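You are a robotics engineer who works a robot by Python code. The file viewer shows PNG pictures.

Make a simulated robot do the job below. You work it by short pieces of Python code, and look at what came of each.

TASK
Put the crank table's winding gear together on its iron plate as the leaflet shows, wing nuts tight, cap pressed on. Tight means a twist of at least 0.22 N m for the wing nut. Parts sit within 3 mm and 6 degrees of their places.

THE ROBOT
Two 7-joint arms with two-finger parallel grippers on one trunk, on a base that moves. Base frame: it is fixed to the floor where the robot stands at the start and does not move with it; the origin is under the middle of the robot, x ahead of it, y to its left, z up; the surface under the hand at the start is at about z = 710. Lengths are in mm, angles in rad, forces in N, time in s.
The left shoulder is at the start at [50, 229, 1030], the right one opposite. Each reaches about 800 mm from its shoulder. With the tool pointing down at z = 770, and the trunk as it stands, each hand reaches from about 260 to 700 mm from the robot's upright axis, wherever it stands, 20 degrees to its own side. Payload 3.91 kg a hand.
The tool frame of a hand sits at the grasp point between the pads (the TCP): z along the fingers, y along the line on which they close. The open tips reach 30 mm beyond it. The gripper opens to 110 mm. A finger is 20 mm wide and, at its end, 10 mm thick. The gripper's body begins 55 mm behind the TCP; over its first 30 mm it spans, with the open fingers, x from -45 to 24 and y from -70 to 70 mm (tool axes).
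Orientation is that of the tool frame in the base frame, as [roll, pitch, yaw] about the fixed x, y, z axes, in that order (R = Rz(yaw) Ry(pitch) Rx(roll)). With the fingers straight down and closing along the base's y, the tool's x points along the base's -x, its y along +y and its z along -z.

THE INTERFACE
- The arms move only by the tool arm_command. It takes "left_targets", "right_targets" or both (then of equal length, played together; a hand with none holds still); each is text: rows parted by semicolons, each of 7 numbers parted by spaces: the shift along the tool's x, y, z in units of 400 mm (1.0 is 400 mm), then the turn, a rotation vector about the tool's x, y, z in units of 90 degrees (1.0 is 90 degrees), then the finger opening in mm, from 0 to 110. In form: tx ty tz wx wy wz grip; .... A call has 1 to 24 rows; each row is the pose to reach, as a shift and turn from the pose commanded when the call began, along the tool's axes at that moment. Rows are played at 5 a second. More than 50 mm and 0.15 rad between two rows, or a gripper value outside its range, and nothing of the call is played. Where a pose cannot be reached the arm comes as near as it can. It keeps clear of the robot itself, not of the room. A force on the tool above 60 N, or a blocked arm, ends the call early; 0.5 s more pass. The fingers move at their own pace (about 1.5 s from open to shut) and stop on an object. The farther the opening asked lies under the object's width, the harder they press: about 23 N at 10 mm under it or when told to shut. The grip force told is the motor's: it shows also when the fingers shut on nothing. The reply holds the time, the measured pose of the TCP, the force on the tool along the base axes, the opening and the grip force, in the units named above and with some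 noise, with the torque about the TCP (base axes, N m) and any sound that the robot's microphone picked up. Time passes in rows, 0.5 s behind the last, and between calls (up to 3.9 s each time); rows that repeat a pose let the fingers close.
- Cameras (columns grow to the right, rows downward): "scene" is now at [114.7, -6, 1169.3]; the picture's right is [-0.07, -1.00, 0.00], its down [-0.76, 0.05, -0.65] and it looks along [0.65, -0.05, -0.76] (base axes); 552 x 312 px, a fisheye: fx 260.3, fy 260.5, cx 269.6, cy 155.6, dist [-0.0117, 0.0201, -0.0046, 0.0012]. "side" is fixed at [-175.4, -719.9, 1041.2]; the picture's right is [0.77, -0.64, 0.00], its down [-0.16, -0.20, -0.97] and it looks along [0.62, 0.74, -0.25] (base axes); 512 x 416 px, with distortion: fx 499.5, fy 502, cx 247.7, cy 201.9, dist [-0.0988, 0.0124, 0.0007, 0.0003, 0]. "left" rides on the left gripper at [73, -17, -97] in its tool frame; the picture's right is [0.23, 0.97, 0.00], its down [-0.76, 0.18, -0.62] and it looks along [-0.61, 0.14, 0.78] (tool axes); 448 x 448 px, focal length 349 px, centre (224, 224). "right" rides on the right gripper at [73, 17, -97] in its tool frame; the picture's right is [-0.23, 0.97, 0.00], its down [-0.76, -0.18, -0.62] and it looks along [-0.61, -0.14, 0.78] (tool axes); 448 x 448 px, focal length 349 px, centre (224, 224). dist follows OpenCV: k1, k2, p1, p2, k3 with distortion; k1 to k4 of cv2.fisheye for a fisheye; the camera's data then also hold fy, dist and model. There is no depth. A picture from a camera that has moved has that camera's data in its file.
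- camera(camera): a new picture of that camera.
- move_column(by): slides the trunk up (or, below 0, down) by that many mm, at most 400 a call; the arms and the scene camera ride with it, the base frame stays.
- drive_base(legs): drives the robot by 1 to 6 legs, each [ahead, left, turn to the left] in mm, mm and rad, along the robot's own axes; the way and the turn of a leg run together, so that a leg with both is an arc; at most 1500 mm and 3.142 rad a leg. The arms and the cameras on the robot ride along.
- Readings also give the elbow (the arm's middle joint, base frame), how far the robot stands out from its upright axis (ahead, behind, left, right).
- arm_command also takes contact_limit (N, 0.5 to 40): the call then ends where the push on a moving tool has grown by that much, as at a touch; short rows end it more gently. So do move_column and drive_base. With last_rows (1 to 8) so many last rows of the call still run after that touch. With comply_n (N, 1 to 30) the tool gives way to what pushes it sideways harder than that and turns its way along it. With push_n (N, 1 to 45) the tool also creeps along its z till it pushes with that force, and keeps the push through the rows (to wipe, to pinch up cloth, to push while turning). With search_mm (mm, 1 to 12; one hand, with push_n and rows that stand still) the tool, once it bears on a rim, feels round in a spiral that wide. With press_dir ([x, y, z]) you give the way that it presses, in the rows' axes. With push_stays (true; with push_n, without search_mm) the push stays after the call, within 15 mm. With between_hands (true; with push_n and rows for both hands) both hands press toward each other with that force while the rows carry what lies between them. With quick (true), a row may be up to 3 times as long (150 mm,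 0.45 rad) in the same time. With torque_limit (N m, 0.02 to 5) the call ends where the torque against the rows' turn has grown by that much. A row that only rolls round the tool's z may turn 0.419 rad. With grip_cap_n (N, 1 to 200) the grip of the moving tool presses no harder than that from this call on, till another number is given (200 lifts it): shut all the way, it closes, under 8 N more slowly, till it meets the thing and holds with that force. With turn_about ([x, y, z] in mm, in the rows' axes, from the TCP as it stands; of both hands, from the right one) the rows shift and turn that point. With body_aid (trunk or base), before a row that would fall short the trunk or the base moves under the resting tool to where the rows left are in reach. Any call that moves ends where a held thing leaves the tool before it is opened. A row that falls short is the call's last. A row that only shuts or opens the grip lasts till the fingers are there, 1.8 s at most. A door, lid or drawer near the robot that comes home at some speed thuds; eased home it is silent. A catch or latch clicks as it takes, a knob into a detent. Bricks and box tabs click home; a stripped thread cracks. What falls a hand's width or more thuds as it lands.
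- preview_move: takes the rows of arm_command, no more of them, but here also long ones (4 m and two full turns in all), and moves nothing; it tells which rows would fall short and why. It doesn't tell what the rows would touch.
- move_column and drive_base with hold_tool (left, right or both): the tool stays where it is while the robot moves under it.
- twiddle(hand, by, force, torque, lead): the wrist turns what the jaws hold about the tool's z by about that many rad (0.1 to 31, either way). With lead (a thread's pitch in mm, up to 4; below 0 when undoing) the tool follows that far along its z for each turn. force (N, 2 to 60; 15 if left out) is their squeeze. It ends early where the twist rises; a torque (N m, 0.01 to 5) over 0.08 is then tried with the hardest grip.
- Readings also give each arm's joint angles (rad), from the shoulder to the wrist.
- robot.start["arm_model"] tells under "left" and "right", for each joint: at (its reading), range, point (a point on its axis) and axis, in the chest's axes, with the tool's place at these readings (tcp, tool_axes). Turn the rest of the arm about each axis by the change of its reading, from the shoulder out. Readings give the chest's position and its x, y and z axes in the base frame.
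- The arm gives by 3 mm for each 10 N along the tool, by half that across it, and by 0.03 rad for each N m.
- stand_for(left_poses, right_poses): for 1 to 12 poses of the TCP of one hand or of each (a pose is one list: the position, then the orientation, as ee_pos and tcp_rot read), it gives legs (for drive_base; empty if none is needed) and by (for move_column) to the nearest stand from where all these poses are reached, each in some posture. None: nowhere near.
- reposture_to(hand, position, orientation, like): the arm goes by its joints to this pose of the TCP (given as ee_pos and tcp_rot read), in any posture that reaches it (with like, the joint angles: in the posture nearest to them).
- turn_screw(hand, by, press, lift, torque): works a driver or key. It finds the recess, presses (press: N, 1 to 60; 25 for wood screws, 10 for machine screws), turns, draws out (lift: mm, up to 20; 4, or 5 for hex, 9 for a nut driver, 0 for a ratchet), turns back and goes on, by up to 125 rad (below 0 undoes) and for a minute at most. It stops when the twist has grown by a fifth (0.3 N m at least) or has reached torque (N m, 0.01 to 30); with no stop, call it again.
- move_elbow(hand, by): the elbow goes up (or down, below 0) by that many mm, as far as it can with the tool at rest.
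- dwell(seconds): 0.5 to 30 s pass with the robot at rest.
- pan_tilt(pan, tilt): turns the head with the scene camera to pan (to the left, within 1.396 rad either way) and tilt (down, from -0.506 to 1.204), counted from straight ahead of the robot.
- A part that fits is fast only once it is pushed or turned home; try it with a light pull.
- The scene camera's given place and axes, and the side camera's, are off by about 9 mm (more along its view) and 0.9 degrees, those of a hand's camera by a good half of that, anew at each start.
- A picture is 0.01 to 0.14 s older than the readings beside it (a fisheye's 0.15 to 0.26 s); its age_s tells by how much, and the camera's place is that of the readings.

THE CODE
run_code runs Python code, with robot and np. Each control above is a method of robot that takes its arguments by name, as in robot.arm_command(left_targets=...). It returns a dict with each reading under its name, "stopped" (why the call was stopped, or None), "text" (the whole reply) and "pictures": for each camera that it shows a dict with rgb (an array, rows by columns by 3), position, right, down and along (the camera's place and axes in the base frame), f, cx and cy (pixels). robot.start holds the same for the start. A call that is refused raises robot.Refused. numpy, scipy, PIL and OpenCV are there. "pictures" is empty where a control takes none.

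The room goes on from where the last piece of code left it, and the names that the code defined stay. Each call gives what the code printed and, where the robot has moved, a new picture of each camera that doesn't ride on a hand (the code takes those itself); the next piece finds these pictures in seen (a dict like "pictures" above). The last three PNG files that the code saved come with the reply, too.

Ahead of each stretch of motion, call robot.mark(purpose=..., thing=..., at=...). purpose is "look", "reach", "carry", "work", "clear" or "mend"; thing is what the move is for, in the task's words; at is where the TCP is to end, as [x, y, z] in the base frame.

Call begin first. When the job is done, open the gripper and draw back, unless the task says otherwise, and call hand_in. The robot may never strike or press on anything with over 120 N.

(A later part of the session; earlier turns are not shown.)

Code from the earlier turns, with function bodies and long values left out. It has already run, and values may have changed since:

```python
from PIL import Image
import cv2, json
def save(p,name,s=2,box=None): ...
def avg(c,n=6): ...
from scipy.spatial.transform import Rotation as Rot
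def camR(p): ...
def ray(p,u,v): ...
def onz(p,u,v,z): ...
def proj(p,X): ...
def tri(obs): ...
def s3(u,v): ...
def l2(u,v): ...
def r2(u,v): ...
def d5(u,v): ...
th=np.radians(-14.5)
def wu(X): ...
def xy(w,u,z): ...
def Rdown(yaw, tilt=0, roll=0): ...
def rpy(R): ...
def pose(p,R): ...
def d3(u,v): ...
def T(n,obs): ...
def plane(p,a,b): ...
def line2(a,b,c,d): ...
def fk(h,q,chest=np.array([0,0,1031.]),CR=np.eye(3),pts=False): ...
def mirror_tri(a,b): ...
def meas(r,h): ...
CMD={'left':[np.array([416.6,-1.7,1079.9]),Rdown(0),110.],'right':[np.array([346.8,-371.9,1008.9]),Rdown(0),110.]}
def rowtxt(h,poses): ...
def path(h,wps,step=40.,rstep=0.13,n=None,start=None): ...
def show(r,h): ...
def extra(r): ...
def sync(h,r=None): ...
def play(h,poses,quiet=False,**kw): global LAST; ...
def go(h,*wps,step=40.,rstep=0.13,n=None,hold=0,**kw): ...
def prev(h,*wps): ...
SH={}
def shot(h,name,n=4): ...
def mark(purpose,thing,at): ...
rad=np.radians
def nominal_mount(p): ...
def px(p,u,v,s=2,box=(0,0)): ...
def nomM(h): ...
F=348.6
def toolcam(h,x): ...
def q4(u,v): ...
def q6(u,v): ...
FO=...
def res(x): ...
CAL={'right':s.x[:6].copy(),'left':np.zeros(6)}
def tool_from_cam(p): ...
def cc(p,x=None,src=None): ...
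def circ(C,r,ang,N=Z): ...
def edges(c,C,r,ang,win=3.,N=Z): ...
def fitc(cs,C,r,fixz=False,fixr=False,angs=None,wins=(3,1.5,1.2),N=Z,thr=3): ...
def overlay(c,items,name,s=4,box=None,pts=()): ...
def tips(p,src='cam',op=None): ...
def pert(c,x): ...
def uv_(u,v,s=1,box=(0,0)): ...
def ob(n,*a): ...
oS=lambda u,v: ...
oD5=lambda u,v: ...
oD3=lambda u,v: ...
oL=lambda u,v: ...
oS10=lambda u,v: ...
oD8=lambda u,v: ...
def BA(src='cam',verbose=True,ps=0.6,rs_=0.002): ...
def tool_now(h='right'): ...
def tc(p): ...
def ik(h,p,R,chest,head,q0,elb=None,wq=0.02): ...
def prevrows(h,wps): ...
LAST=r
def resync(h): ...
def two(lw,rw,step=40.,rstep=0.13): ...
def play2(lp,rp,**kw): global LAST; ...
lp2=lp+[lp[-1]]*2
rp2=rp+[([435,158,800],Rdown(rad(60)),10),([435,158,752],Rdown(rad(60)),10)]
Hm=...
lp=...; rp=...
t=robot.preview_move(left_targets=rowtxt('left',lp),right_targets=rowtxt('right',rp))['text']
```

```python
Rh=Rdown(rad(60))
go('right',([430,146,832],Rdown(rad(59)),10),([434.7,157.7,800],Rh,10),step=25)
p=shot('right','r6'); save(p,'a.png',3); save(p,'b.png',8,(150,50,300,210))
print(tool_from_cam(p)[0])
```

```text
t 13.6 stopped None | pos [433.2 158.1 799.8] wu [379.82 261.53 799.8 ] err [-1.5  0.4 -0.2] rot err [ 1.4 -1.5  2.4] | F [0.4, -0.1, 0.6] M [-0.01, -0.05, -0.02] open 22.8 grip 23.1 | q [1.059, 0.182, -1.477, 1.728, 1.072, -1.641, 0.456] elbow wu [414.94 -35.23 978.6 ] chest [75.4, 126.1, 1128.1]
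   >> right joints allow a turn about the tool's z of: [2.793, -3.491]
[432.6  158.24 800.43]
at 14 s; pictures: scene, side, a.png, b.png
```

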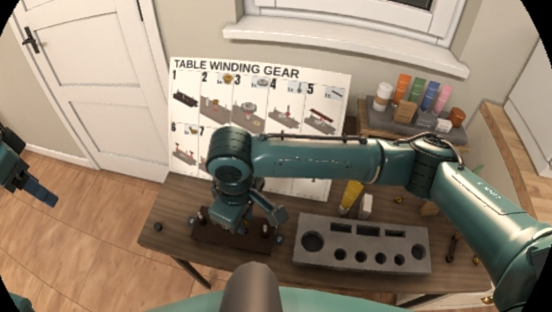

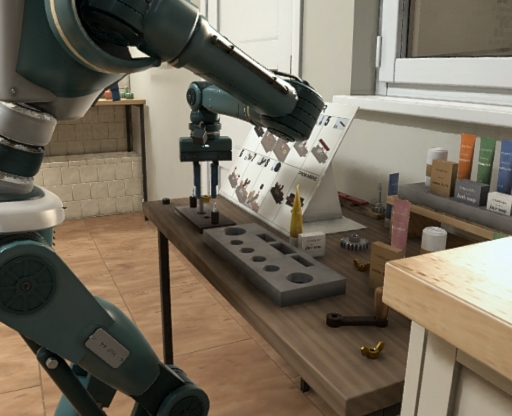

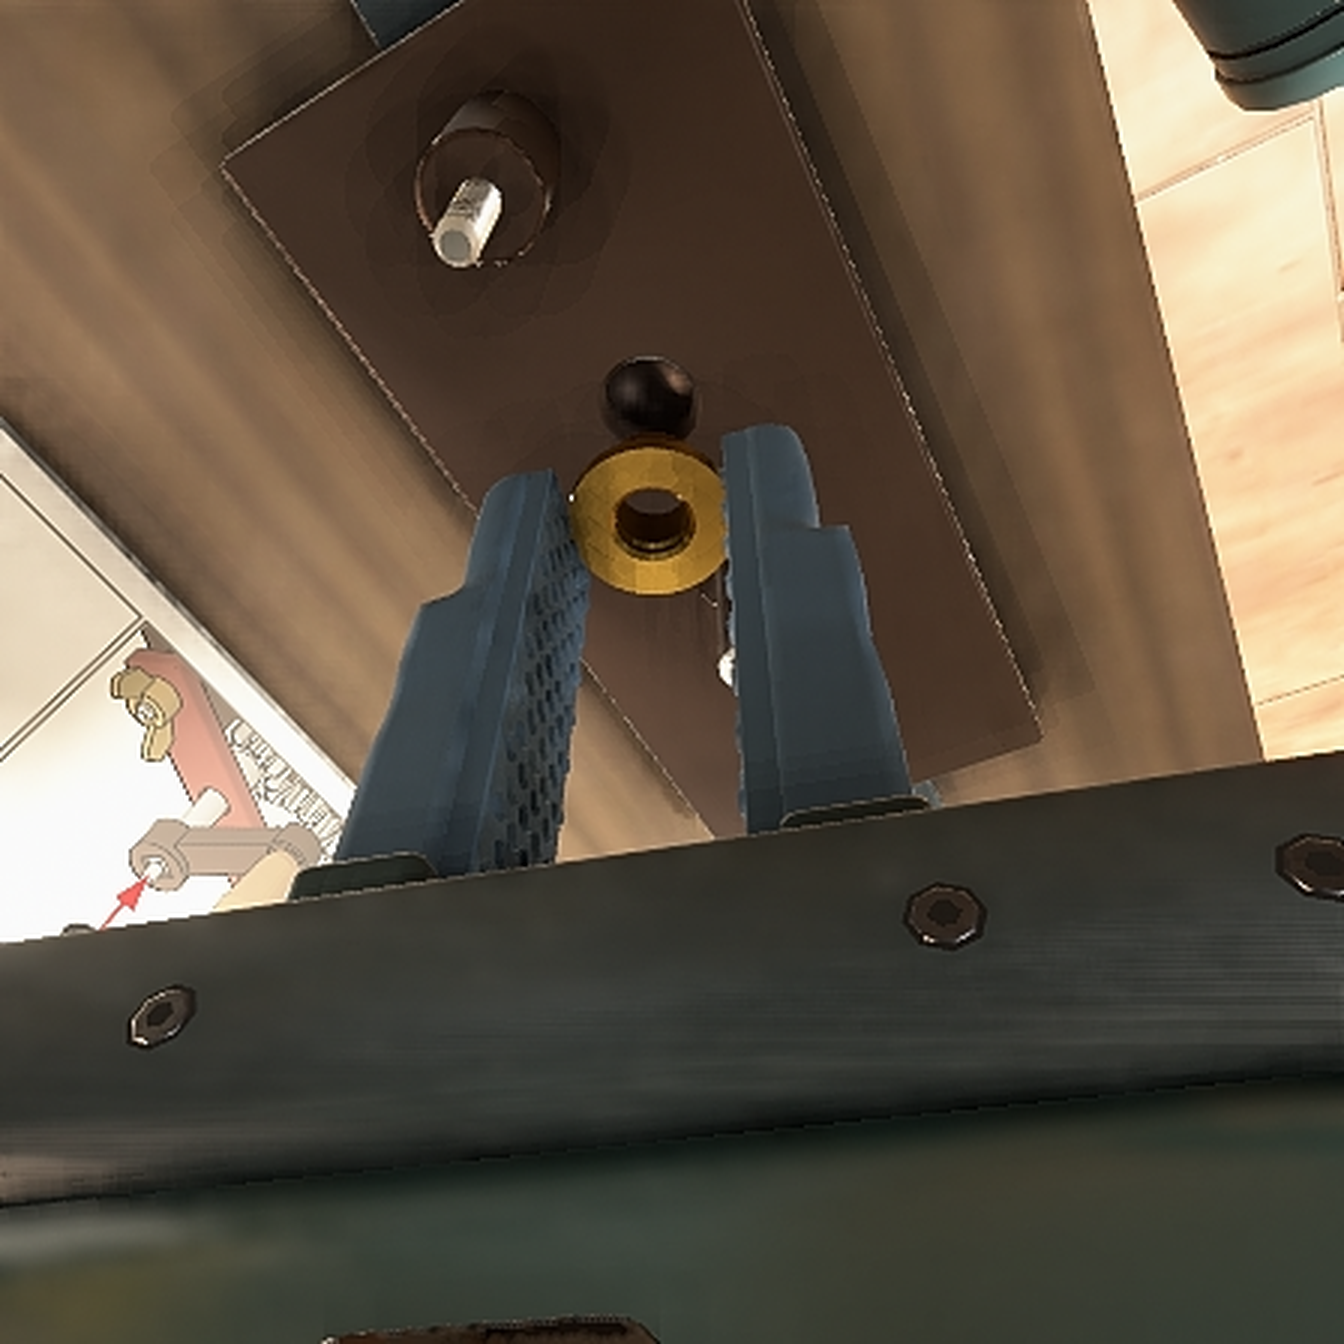

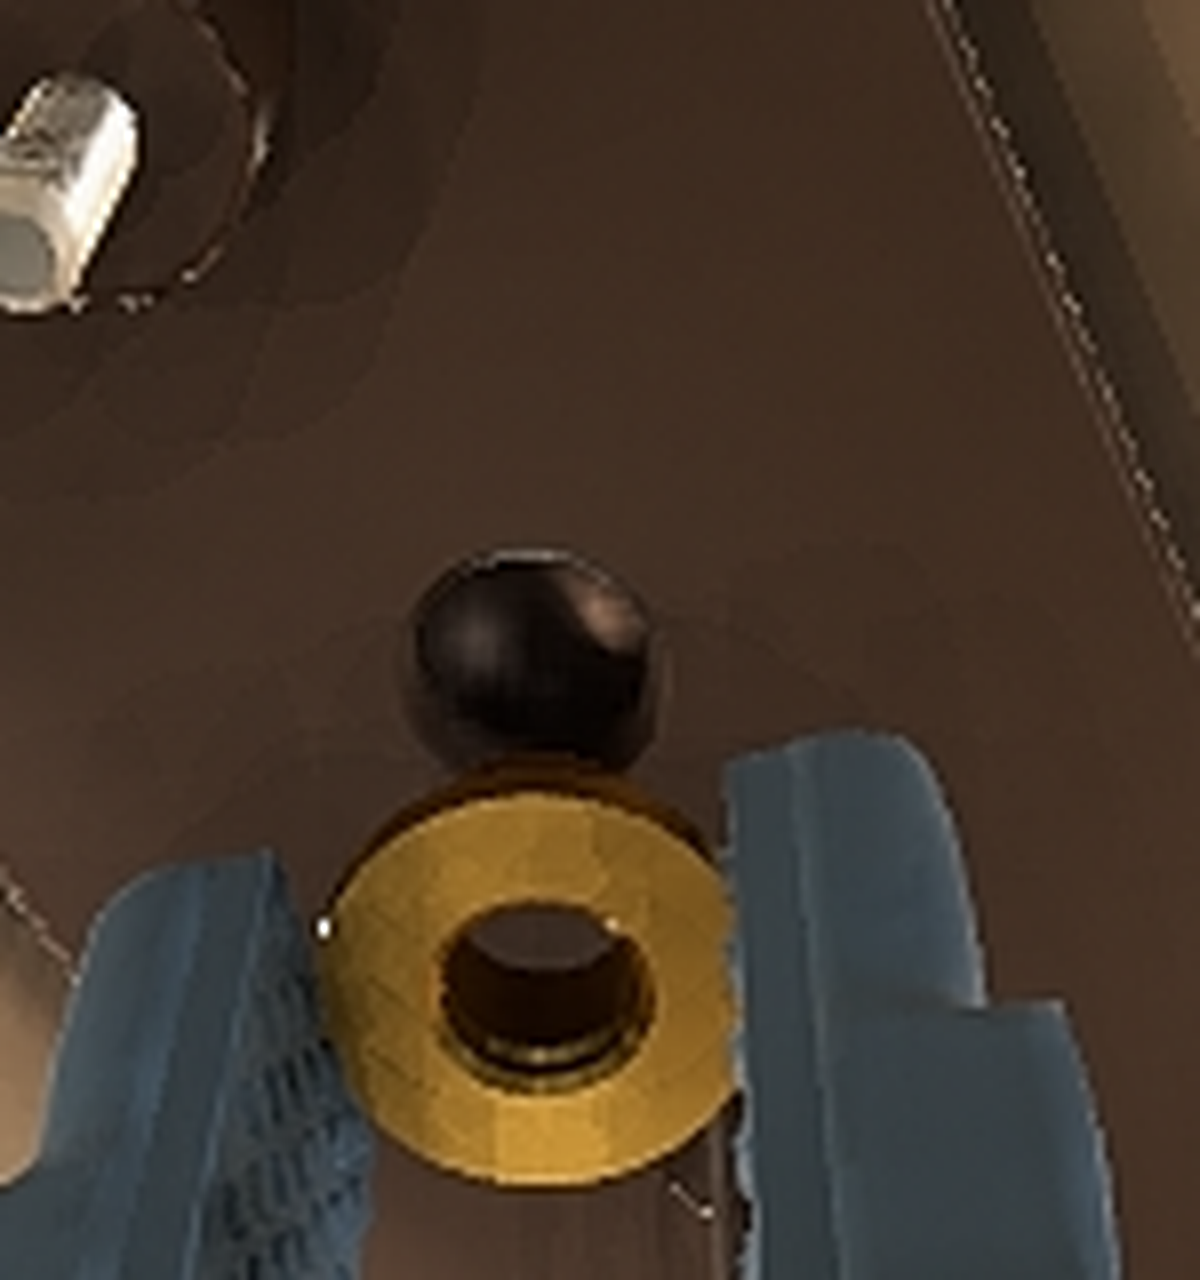

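```python
o3=lambda k,u,v:(k,uv_(u,v,3)); o2=lambda k,u,v:(k,uv_(u,v,2))
ob('pBR',o3('r5',453,347),o3('r6',222,165),oL(551,180),oS(651,513),oD5(528,716))
ob('pFR',o3('r5',772,130),oL(627,45))
ob('pFL',o3('r5',1078,712),o3('r6',1042,738),oL(853,198),o3('l2',142,274))
ob('pBL',oL(763,300),o2('l1',610,110),o3('l2',198,464))
ob('screwR',o3('r5',568,187),oL(567,102),oS(651,569))
ob('screwL',o2('l1',659,62),o3('l2',208,370))
ob('studR',o3('r5',646,414),o3('r6',455,246))
ob('studL',o3('l2',72,440),o2('l1',637,50))
ob('hole',('r6',uv_(537,668,8,(150,50))))
ob('trayBL',o3('r5',205,232)); ob('trayBR',o2('r4',251,331))
ob('cap',o2('l1',778,71),o3('l2',389,298),oS(312,532),oD5(180,597))
ob('leafBL',o2('l1',671,276),o3('l2',519,612)); ob('leafTL',o2('l1',620,620)); ob('gear',o2('l1',22,64))
FO['left']+=[((10,-35,30),uv_(365,449,3)),((10,35,30),uv_(888,560,3)),((-10,35,30),uv_(841,662,3))]
_tfc=tool_from_cam
def tool_mix(p):
    a,b=_tfc(p); c,d=p['tcp']; return (a+c)/2,Rot.from_matrix([b,d]).mean().as_matrix()
import time; t0=time.time()
for s_ in ('cam','tcp','cmd'):
    xx,_,_=BA(s_,verbose=False); print(s_,np.round(np.std(xx[26:26+6*10].reshape(-1,6),0)*[1,1,1,1e3,1e3,1e3],2))
tool_from_cam=tool_mix
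x,cams,pts=BA('cam'); print(time.time()-t0)
```

```text
cam [0.5  0.51 0.25 1.04 0.61 0.62]
tcp [0.25 0.22 0.24 0.7  0.34 0.61]
cmd [0.36 0.15 0.24 0.75 0.68 0.49]
cam cost 63.95467742255819 R [ 1.32  3.79 -5.5 ] [10.83 -4.32 -8.5 ] sd [0.56 0.59 0.59] [3.17 3.6  2.03] L [6.33 4.09 3.25] [-7.79 -2.88 -7.53] [9.66 0.85]
   S [ 15.55   3.09 -10.67] [-2.91 11.62  0.5 ]
   D [-8.4   0.35 -3.04] [-1.22 -6.65 -2.07]
   l0 [0.12 0.15 0.23] [2.27 0.32 0.39]
   l1 [0.04 0.3  0.03] [ 1.25 -0.46 -0.  ]
   l2 [-0.18 -0.31  0.05] [-0.86  0.55 -1.14]
   r0 [ 0.05 -0.1   0.08] [ 0.06 -0.6  -0.17]
   r1 [-0.29  0.01  0.23] [ 0.02  0.25 -0.91]
   r2 [ 0.25  0.32 -0.22] [-0.02 -0.05  0.77]
   r3 [ 0.58 -0.53  0.35] [-0.07 -0.29 -0.29]
   r4 [-0.52  0.25 -0.33] [ 0.49  0.73 -0.1 ]
   r5 [ 0.2  -0.14 -0.12] [-0.3  -0.11  0.52]
   r6 [-0.24 -0.06 -0.22] [ 0.12 -0.14 -0.78]
   gear [ 571.32 -146.47  731.8 ] [589.79   1.24 731.8 ] sd [1.15 0.87 1.28] [0.3, 0.4, 0.3, 0.2]
   studR [425.6  114.77 768.08] [383.31 217.67 768.08] sd [0.68 0.53 1.27] [0.2, 1.9, 0.1, 0.3, 0.2]
   axle [447.59 197.66 758.38] [383.84 303.44 758.38] sd [1.02 1.22 1.7 ] [0.6, 0.2, 0.2]
   studL [461.9  252.39 766.44] [384.   360.   766.44] sd [0.77 0.93 1.2 ] [0.4, 1.0, 0.5, 0.4, 0.4]
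   hole [436.12 159.8  724.58] [382.22 263.9  724.58] sd [0.84 0.82 1.59] [0.4, 0.9, 0.4, 0.2]
   leafBL [619.79 364.   713.63] [508.91 507.59 713.63] sd [1.18 1.15 1.53] [0.2, 0.1, 0.9, 0.3, 0.2]
   leafBR [503.37 -37.3  715.21] [496.68  89.92 715.21] sd [1.94 0.94 3.71] [0.5, 0.2]
   leafTL [765.   321.09 974.48] [660.24 502.4  974.48] sd [2.45 1.81 1.82] [0.8, 0.0, 0.2]
   foot [686.82 -91.43 712.41] [687.84  83.45 712.41] sd [1.78 1.   1.73] [0.1, 0.2, 0.4]
   trayBL [468.88  33.76 733.72] [445.5  150.09 733.72] sd [0.83 0.63 1.24] [0.4, 0.1, 0.6, 0.1]
   trayBR [ 387.85 -274.79  734.85] [ 444.3  -168.93  734.85] sd [1.03 0.66 1.37] [0.8, 1.1, 0.1, 0.4, 0.3]
   trayFR [ 277.75 -245.78  733.52] [ 330.45 -168.41  733.52] sd [0.91 0.93 1.27] [0.3, 0.8, 0.2]
   pink [ 542.78 -263.6   831.16] [ 591.49 -119.3   831.16] sd [1.47 0.88 1.15] [0.5, 0.3, 0.2]
   white [ 531.72 -333.9   796.25] [ 598.38 -190.13  796.25] sd [2.13 0.91 2.32] [1.1, 0.2, 0.9]
   wick [ 419.48 -393.66  759.71] [ 504.68 -276.09  759.71] sd [1.51 0.77 1.85] [0.5, 0.4, 0.2]
   bush [ 252.93 -344.28  722.77] [ 331.07 -269.98  722.77] sd [0.65 0.52 1.01] [0.3, 0.4, 0.2, 0.1]
   hub [ 300.02 -327.2   721.23] [ 372.39 -241.66  721.23] sd [0.84 0.55 1.08] [0.2, 0.4, 0.0, 0.4, 0.2]
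   nut2 [ 273.06 -411.16  718.83] [ 367.31 -329.69  718.83] sd [0.71 0.6  0.97] [0.4, 0.8, 0.4, 0.1]
   pBR [459.3   85.37 723.72] [423.3  197.65 723.72] sd [0.81 0.58 1.31] [0.3, 0.1, 1.9, 0.9, 0.3]
   pFR [382.16 110.94 700.08] [342.22 203.09 700.08] sd [ 1.35  2.69 12.23] [0.1, 0.1]
   pFL [427.29 283.61 720.92] [342.67 381.56 720.92] sd [0.69 1.01 1.12] [0.1, 0.1, 0.5, 0.1]
   pBL [506.01 261.15 723.06] [424.51 379.53 723.06] sd [0.88 1.02 1.44] [0.3, 0.4, 0.1]
   screwR [418.15  84.15 712.57] [383.76 186.16 712.57] sd [1.01 0.7  2.94] [0.2, 0.4, 0.2]
   screwL [469.58 284.4  716.72] [383.41 392.91 716.72] sd [0.91 1.05 1.57] [0.0, 0.0]
   cap [454.41 368.04 719.98] [347.79 470.09 719.98] sd [0.93 1.03 1.42] [0.3, 0.6, 0.9, 0.5]
66.2168333530426
at 14 s; pictures: none, as the robot has not moved
```

```python
CAL['right']=x[:6].copy(); CAL['left']=x[6:12].copy(); Dc=cams['D']; Sx=x[14:20].copy(); PT=dict(pts)
def tool_mix(p):
    a,b=_tfc(p); c,d=p['tcp']; return 0.25*a+0.75*c,Rot.from_matrix([b,d]).mean(weights=[.4,.6]).as_matrix()
tool_from_cam=tool_mix
def tool_now(h='right'):
    p=robot.camera(camera=h)['pictures'][h]; p['hand']=h; p['tcp']=meas(LAST,h); return tool_mix(p)
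def resync(h): CMD[h][0],CMD[h][1]=tool_now(h)
c6=cc('r6'); ct=tc('r6')
X=onz(ct,*uv_(545,990,8,(150,50)),26.4); bt,e=fitc([ct],X,12,fixz=True,angs=[np.r_[np.linspace(-1.1,1.1,20),np.linspace(2.2,4.2,20)]]); print('bush in tool',bt,e)
for z in (722,723,724): print(onz(c6,*uv_(537,668,8,(150,50)),z))
H=onz(c6,*uv_(537,668,8,(150,50)),722.7); pt,Rt=tool_mix(SH['r6']); bw=pt+Rt@(bt[:3]+[0,0,12.5]); print('hole',H,'bush bottom',bw)
d=H-bw; tgt=CMD['right'][0]+[d[0],d[1],0]; print(d,tgt)
overlay(c6,[np.r_[H,9],np.r_[H,8]],'a.png',12,(185,105,250,170))
if np.linalg.norm(d[:2])<6:
    go('right',([tgt[0],tgt[1],780],Rh,10),([tgt[0],tgt[1],767],Rh,10),step=15)
    p=shot('right','r7'); save(p,'b.png',8,(150,100,300,210))
    r=go('right',([tgt[0],tgt[1],750],Rh,10),step=2.5,contact_limit=6)
    p=shot('right','r8'); save(p,'c.png',8,(150,100,300,210))
```

```text
bush in tool [ 0.04  0.   26.4  11.98] 0.019408818000850224
[437.25 160.57 722.  ]
[436.92 160.25 723.  ]
[436.59 159.94 724.  ]
hole [437.02 160.35 722.7 ] bush bottom [433.08 158.15 761.06]
[  3.94   2.2  -38.36] [438.64 159.9  800.  ]
t 14.8 stopped None | pos [437.  160.4 766.5] wu [382.92 264.71 766.5 ] err [-1.64  0.5  -0.5 ] rot err [2.5 0.4 2.4] | F [0.3, -0.6, -0.7] M [0.02, -0.04, 0.0] open 22.8 grip 23.1 | q [1.016, 0.168, -1.513, 1.651, 1.023, -1.574, 0.417] elbow wu [407.08 -34.78 965.4 ] chest [75.4, 126.1, 1128.1]
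   >> right joints allow a turn about the tool's z of: [3.142, -3.491]
t 17.2 stopped stopped in row 9 (right hand): the force on the tool changed by as much as was asked; the commanded pose now lies on the row's line, as far along as the tool got | pos [437.7 160.3 753.6] wu [383.62 264.79 753.6 ] err [-0.94  0.4   3.6 ] rot err [ 1.4 -1.5  2.4] | F [0.9, -0.1, 0.6] M [-0.01, 0.01, 0.0] open 22.8 grip 23.6 | q [0.998, 0.166, -1.525, 1.627, 1.004, -1.55, 0.405] elbow wu [406.52 -34.62 960.9 ] chest [75.4, 126.1, 1128.1]
   >> right joints allow a turn about the tool's z of: [3.142, -3.491]
   >> stopped in row 9 (right hand): the force on the tool changed by as much as was asked; the commanded pose now lies on the row's line, as far along as the tool got
at 17 s; pictures: scene, side, a.png, b.png, c.png
```

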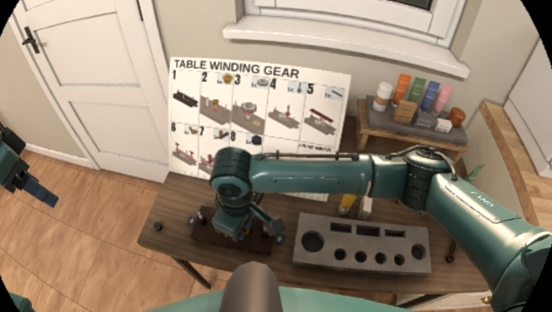

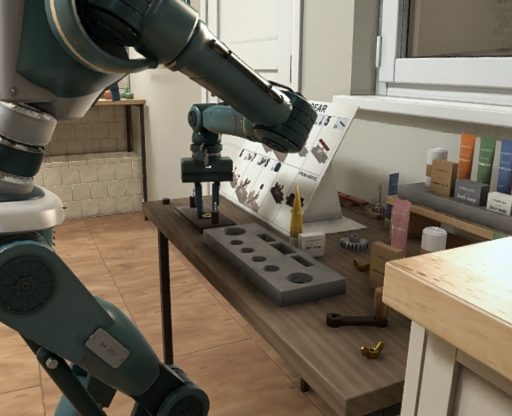

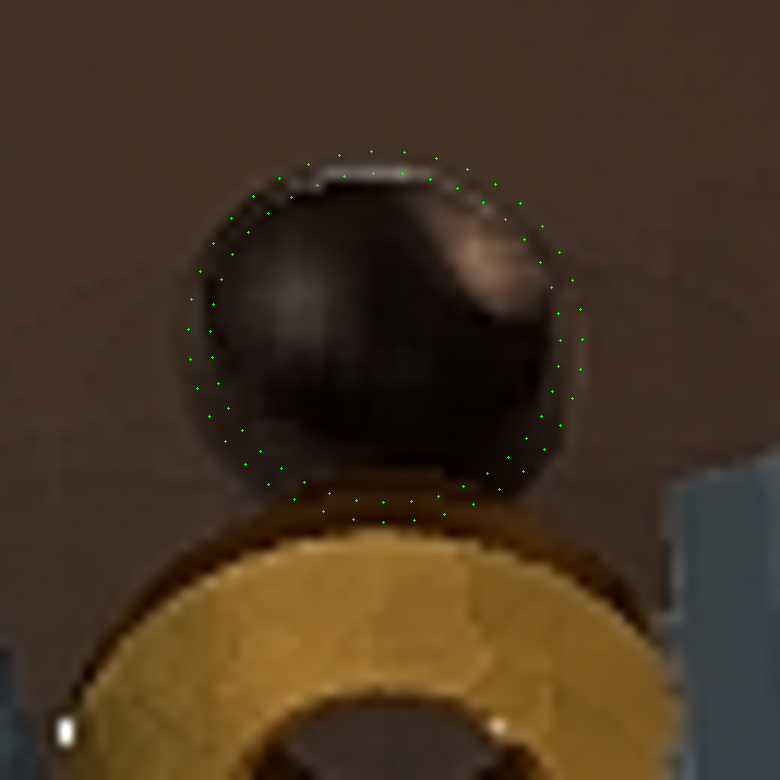

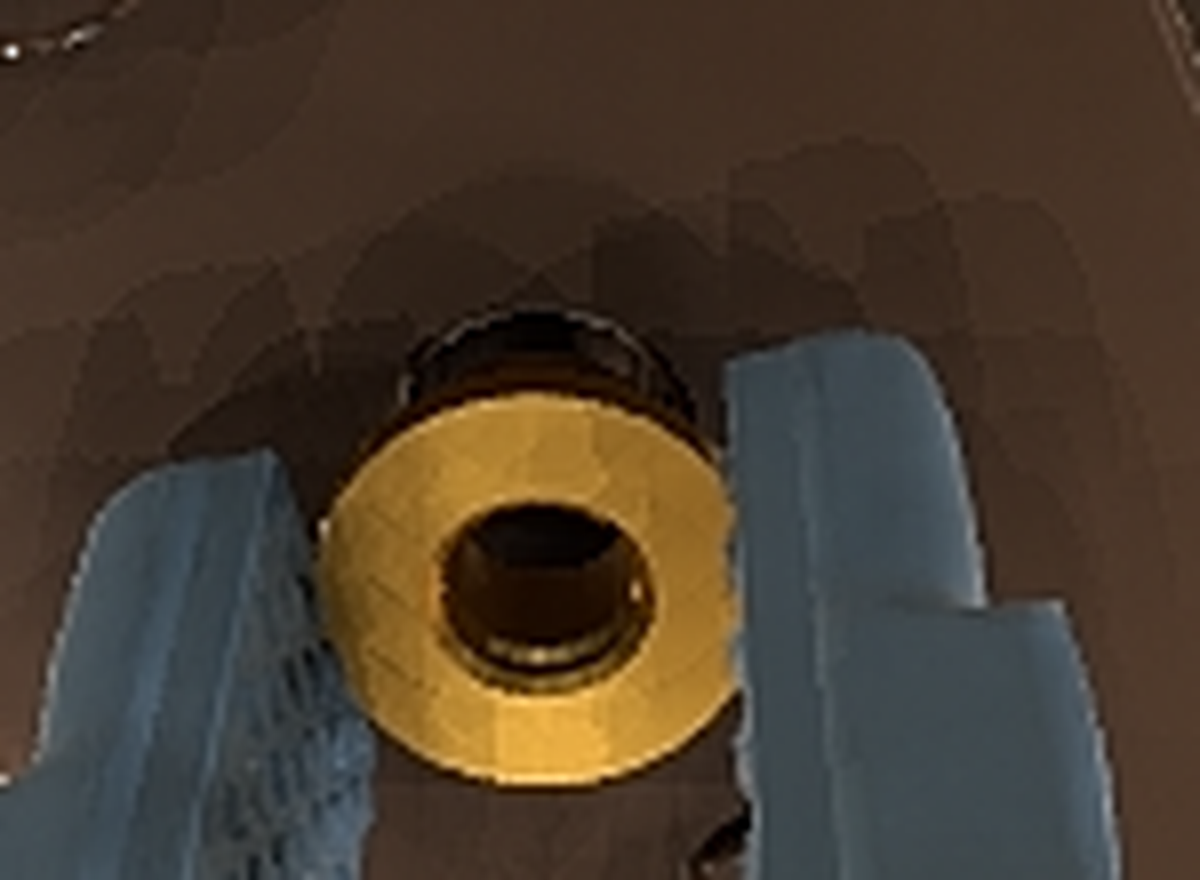

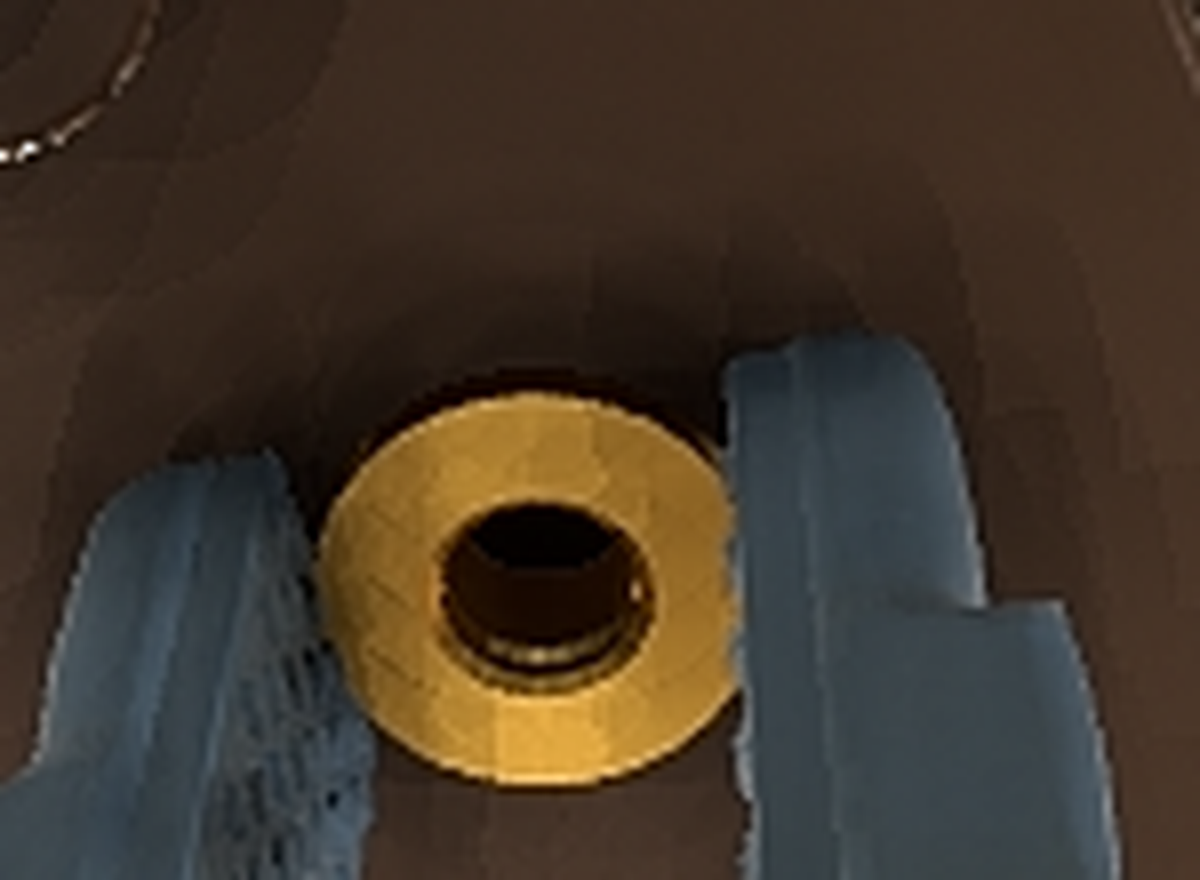

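```python
resync('right'); CMD['right'][1]=Rh; CMD['right'][0]=np.array([438.64,159.9,753.6])
mark('clear','brass bush',[438.6,159.9,764])
p0=CMD['right'][0].copy()
play('right',[(p0,Rh,32),(p0+[0,0,4],Rh,32),(p0+[0,0,10],Rh,32)])
p=shot('right','r9'); save(p,'a.png',8,(150,100,300,210))
A2=[np.r_[np.linspace(-1.1,1.1,20),np.linspace(2.2,4.2,20)]]
for k in ('r8','r9'):
    c=cc(k); ct=tc(k); pt,Rt=tool_mix(SH[k])
    for z in (725,727):
        X=onz(c,*(uv_(545,590,8,(150,100)) if k=='r8' else uv_(543,490,8,(150,100))),z); print(k,fitc([c],X,12,fixz=True,wins=(5,3,1.5,1)))
```

```text
t 18.5 stopped None | pos [438.  158.9 763.5] wu [384.26 263.51 763.5 ] err [-0.64 -1.   -0.1 ] rot err [ 1.4 -1.5  2.4] | F [0.3, -0.3, -0.2] M [0.0, 0.02, 0.01] open 31.7 grip 0.1 | q [1.009, 0.171, -1.513, 1.648, 1.016, -1.569, 0.412] elbow wu [408.13 -33.27 966.1 ] chest [75.4, 126.1, 1128.1]
   >> right joints allow a turn about the tool's z of: [3.142, -3.491]
r8 (array([438.71, 161.32, 725.  ,  12.2 ]), 0.03892170081691072)
r8 (array([437.85, 160.48, 727.  ,  12.01]), 0.03828024435738219)
r9 (array([438.42, 160.28, 725.  ,  12.13]), 0.08591034382270453)
r9 (array([437.63, 159.5 , 727.  ,  11.96]), 0.04908284244656123)
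at 18 s; pictures: scene, side, a.png
```

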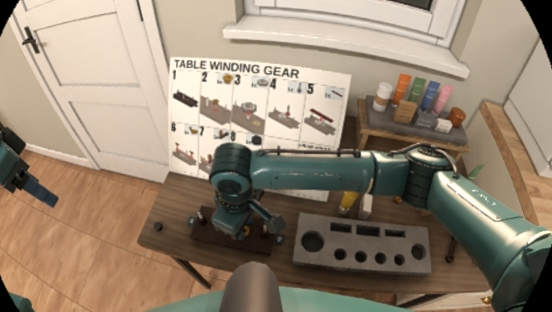

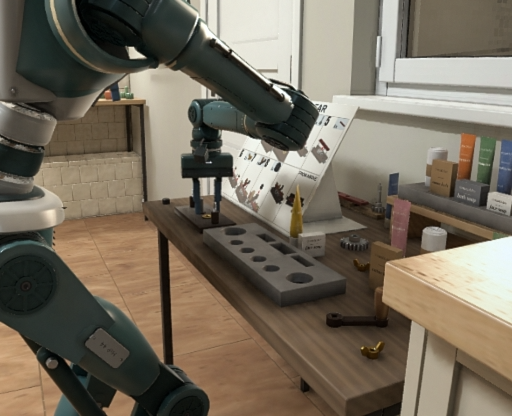

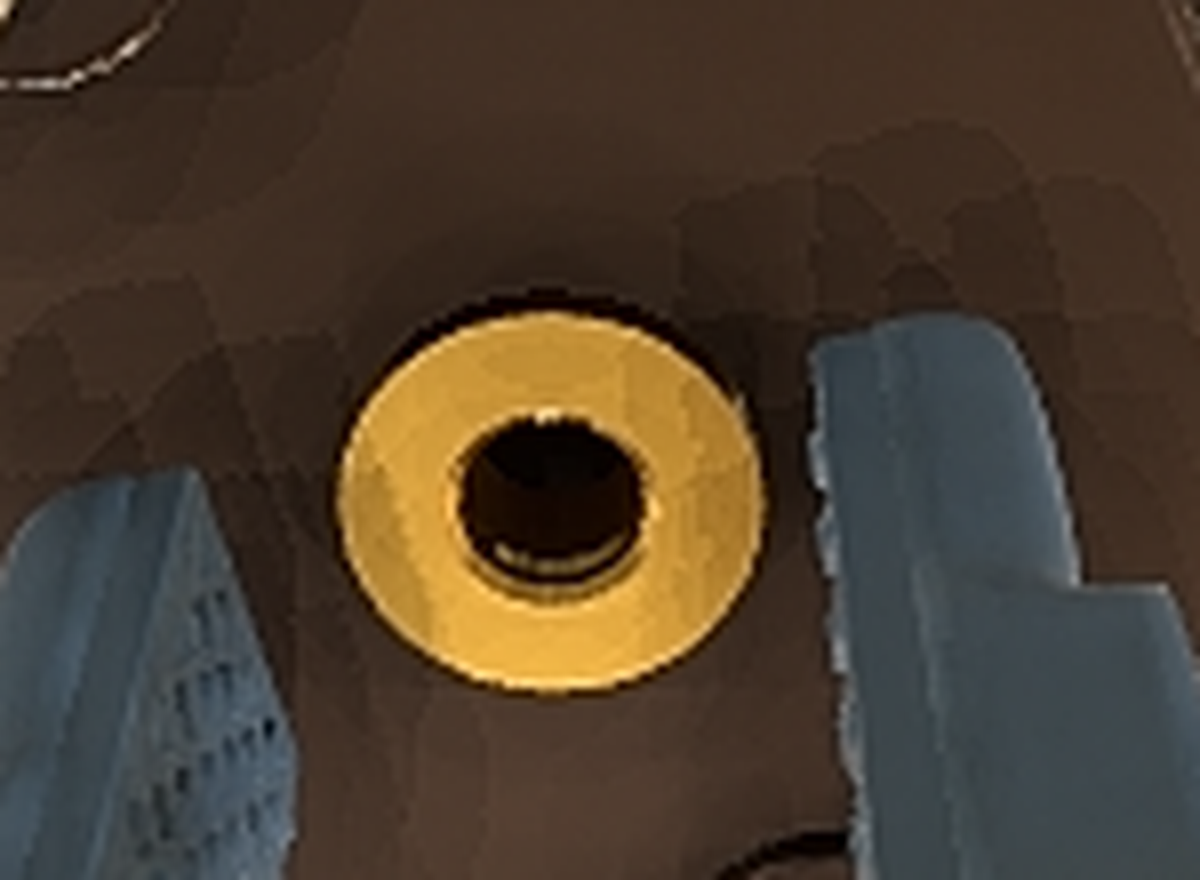

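```python
save(SH['r8'],'a.png',3); save(SH['r9'],'b.png',3)
for k in ('r6','r7','r8','r9'):
    c=cc(k); a,e=fitc([c],[425.9,114.9,752],10,fixz=True,wins=(4,2,1.5)); b,e2=fitc([c],[425.9,114.9,768],2.5,fixz=True,wins=(2,1.5,1)); print(k,a,round(e,2),b,round(e2,2))
```

```text
r6 [424.73 114.41 752.     8.86] 0.11 [426.46 114.94 768.     2.24] 0.09
r7 [425.27 114.44 752.     9.67] 0.17 [426.05 114.69 768.     2.15] 0.15
r8 [425.68 114.49 752.     9.7 ] 0.17 [425.94 114.95 768.     2.47] 0.12
r9 [425.58 114.56 752.     9.73] 0.17 [426.17 114.45 768.     2.5 ] 0.11
at 18 s; pictures: a.png, b.png
```

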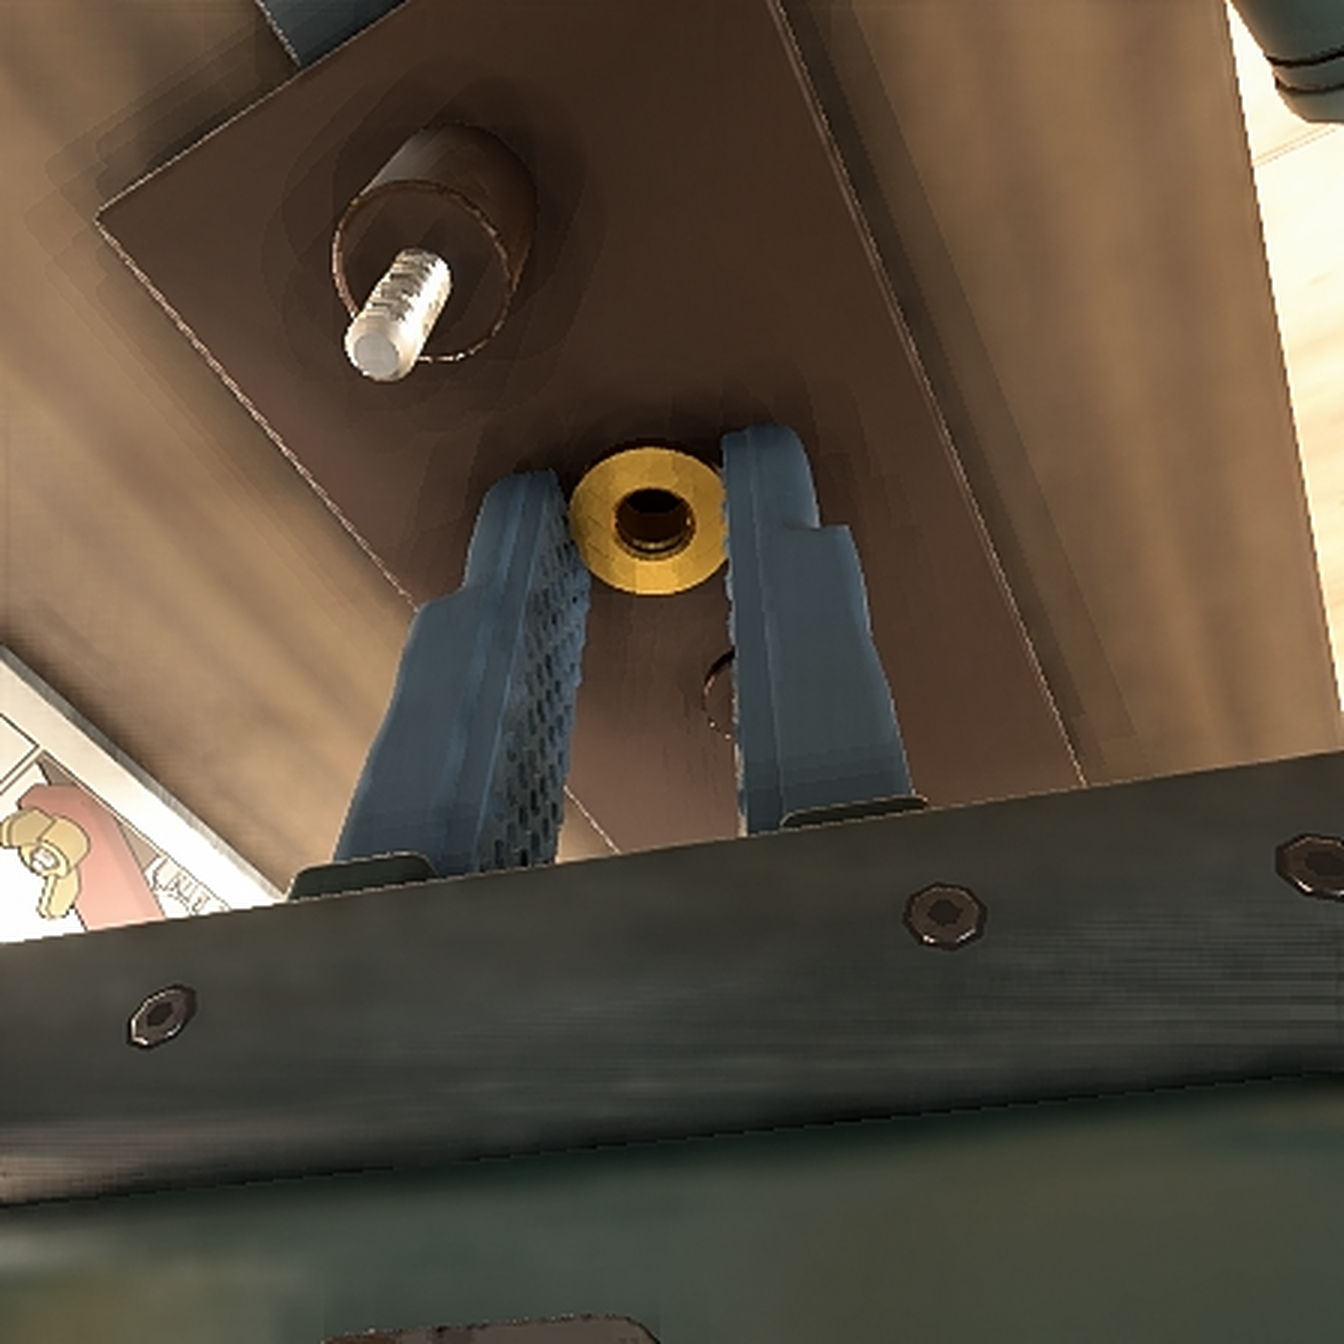

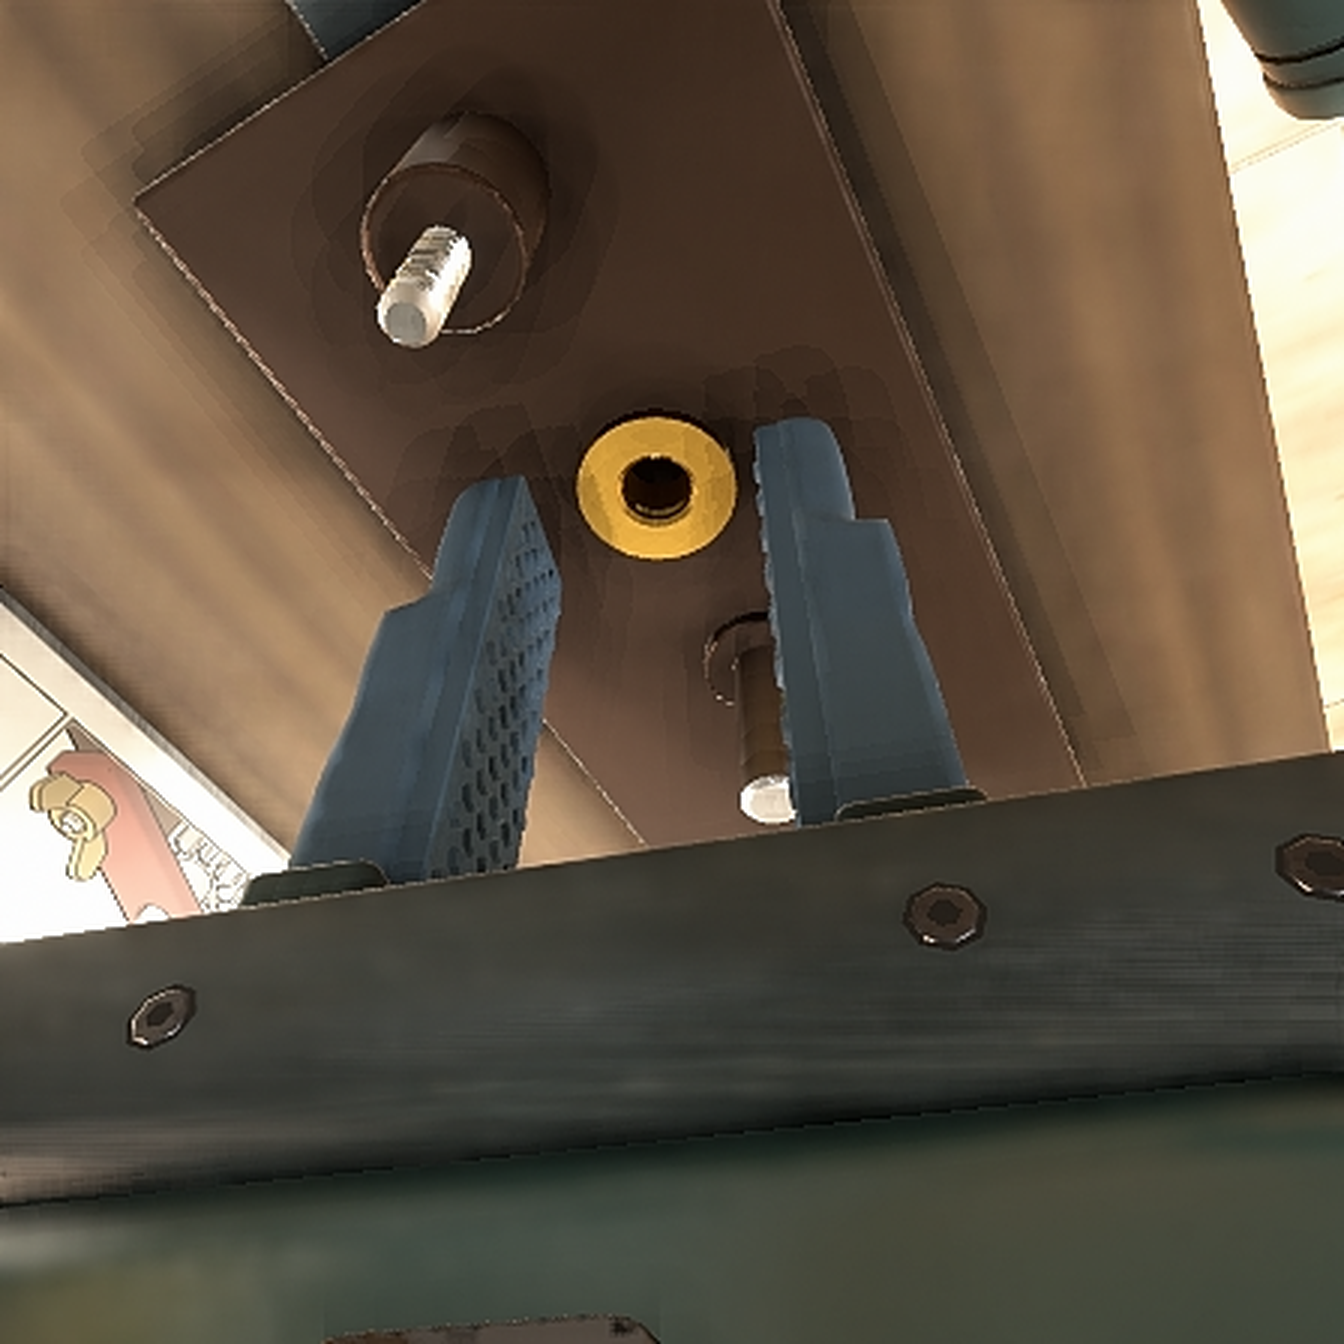

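```python
def vcam(h,pt,Rt):
    c=toolcam(h,CAL[h]); return dict(position=pt+Rt@c['position'],right=Rt@c['right'],down=Rt@c['down'],along=Rt@c['along'],f=F,cx=c['cx'],cy=c['cy'])
# side camera (corrected): shaft & bar on the table
for nm,(a,b),z in [('block near corner',(703,397),710),('shaft top',(722,100),800),('bar end',(600,265),735),('bar far',(385,183),735)]:
    print(nm,wu(onz(Dc,*uv_(a,b,8,(290,170)),z)))
def hidden(o,X):
    o,X=wu(o),wu(X); a=np.array([497,712.]);b=np.array([660,975.]); n=np.array([b[1]-a[1],a[0]-b[0]])
    f0,f1=(o[[0,2]]-a)@n,(X[[0,2]]-a)@n; t=f0/(f0-f1); Q=o+(X-o)*t
    return round(float(Q[1]-85)),round(float(975-Q[2]))
for w,u,z,yw,tl in [(650,0,975,60,22),(640,-10,960,62,25),(620,-10,940,60,28),(660,0,980,68,25)]:
    Rt=Rdown(th+rad(yw),rad(tl)); c=vcam('right',xy(w,u,z),Rt); print((w,u,z,yw,tl),wu(c['position']))
    for X in [xy(790,133,790),xy(790,190,735),xy(790,270,735),xy(790,360,735),xy(590,1,730)]: print('    ',proj(c,X),hidden(c['position'],X))
```

```text
block near corner [754.42 127.99 710.  ]
shaft top [747.77 121.42 800.  ]
bar end [760.61 186.18 735.  ]
bar far [762.84 300.83 735.  ]
(650, 0, 975, 60, 22) [ 578.31  -82.55 1042.18]
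     [194.81 161.65] (-95, 17)
     [225.19 148.11] (-84, 27)
     [261.81 174.08] (-59, 27)
     [294.69 197.4 ] (-32, 27)
     [ 262.52 -161.44] (-117, 120)
(640, -10, 960, 62, 25) [ 569.66  -97.98 1021.47]
     [186.37 168.23] (-107, 29)
     [216.13 151.54] (-97, 39)
     [251.81 175.88] (-73, 39)
     [283.48 197.48] (-46, 39)
     [ 261.37 -143.43] (-124, 126)
(620, -10, 940, 60, 28) [545.09 -98.13 995.6 ]
     [178.76 178.84] (-104, 50)
     [210.01 157.07] (-93, 61)
     [247.72 177.95] (-67, 61)
     [281.17 196.48] (-39, 61)
     [ 235.18 -125.18] (-123, 141)
(660, 0, 980, 68, 25) [ 599.24  -94.85 1041.47]
     [174.1  141.01] (-113, 7)
     [202.85 130.08] (-104, 16)
     [235.92 159.75] (-82, 16)
     [264.69 185.57] (-58, 16)
     [ 281.37 -192.03] (-127, 106)
at 18 s; pictures: none, as the robot has not moved
```

```python
def Rt_(yw,tl=0,rl=0): return Rdown(th+rad(yw),rad(tl),rad(rl))
wps=[(xy(385,262,825),Rh,45),(xy(430,130,905),Rt_(70,6),70),(xy(530,20,945),Rt_(64,16),70),(xy(620,-15,945),Rt_(60,25),70)]
r=prev('right',*wps)
if 'every row' in r['text']:
    mark('reach','large gear',xy(590,1,753))
    go('right',*wps)
    p=shot('right','r10',8); save(p,'a.png',3); save(p,'b.png',8,(140,100,320,240))
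```

```text
preview: every row is in reach
t 21.8 stopped None | pos [ 594.1 -170.7  943.7] wu [617.92 -16.51 943.7 ] err [-2.4  -0.94 -1.3 ] rot err [ 4.9 -0.2  4. ] | F [-0.2, 0.2, 0.0] M [-0.03, -0.01, 0.01] open 70.1 grip 0.0 | q [1.065, 1.051, -0.932, 1.702, 1.459, -1.36, -0.25] elbow wu [ 359.91 -284.14 1057.6 ] chest [75.3, 126.1, 1128.2]
   >> right joints allow a turn about the tool's z of: [3.142, -2.618]
at 22 s; pictures: scene, side, a.png, b.png
```

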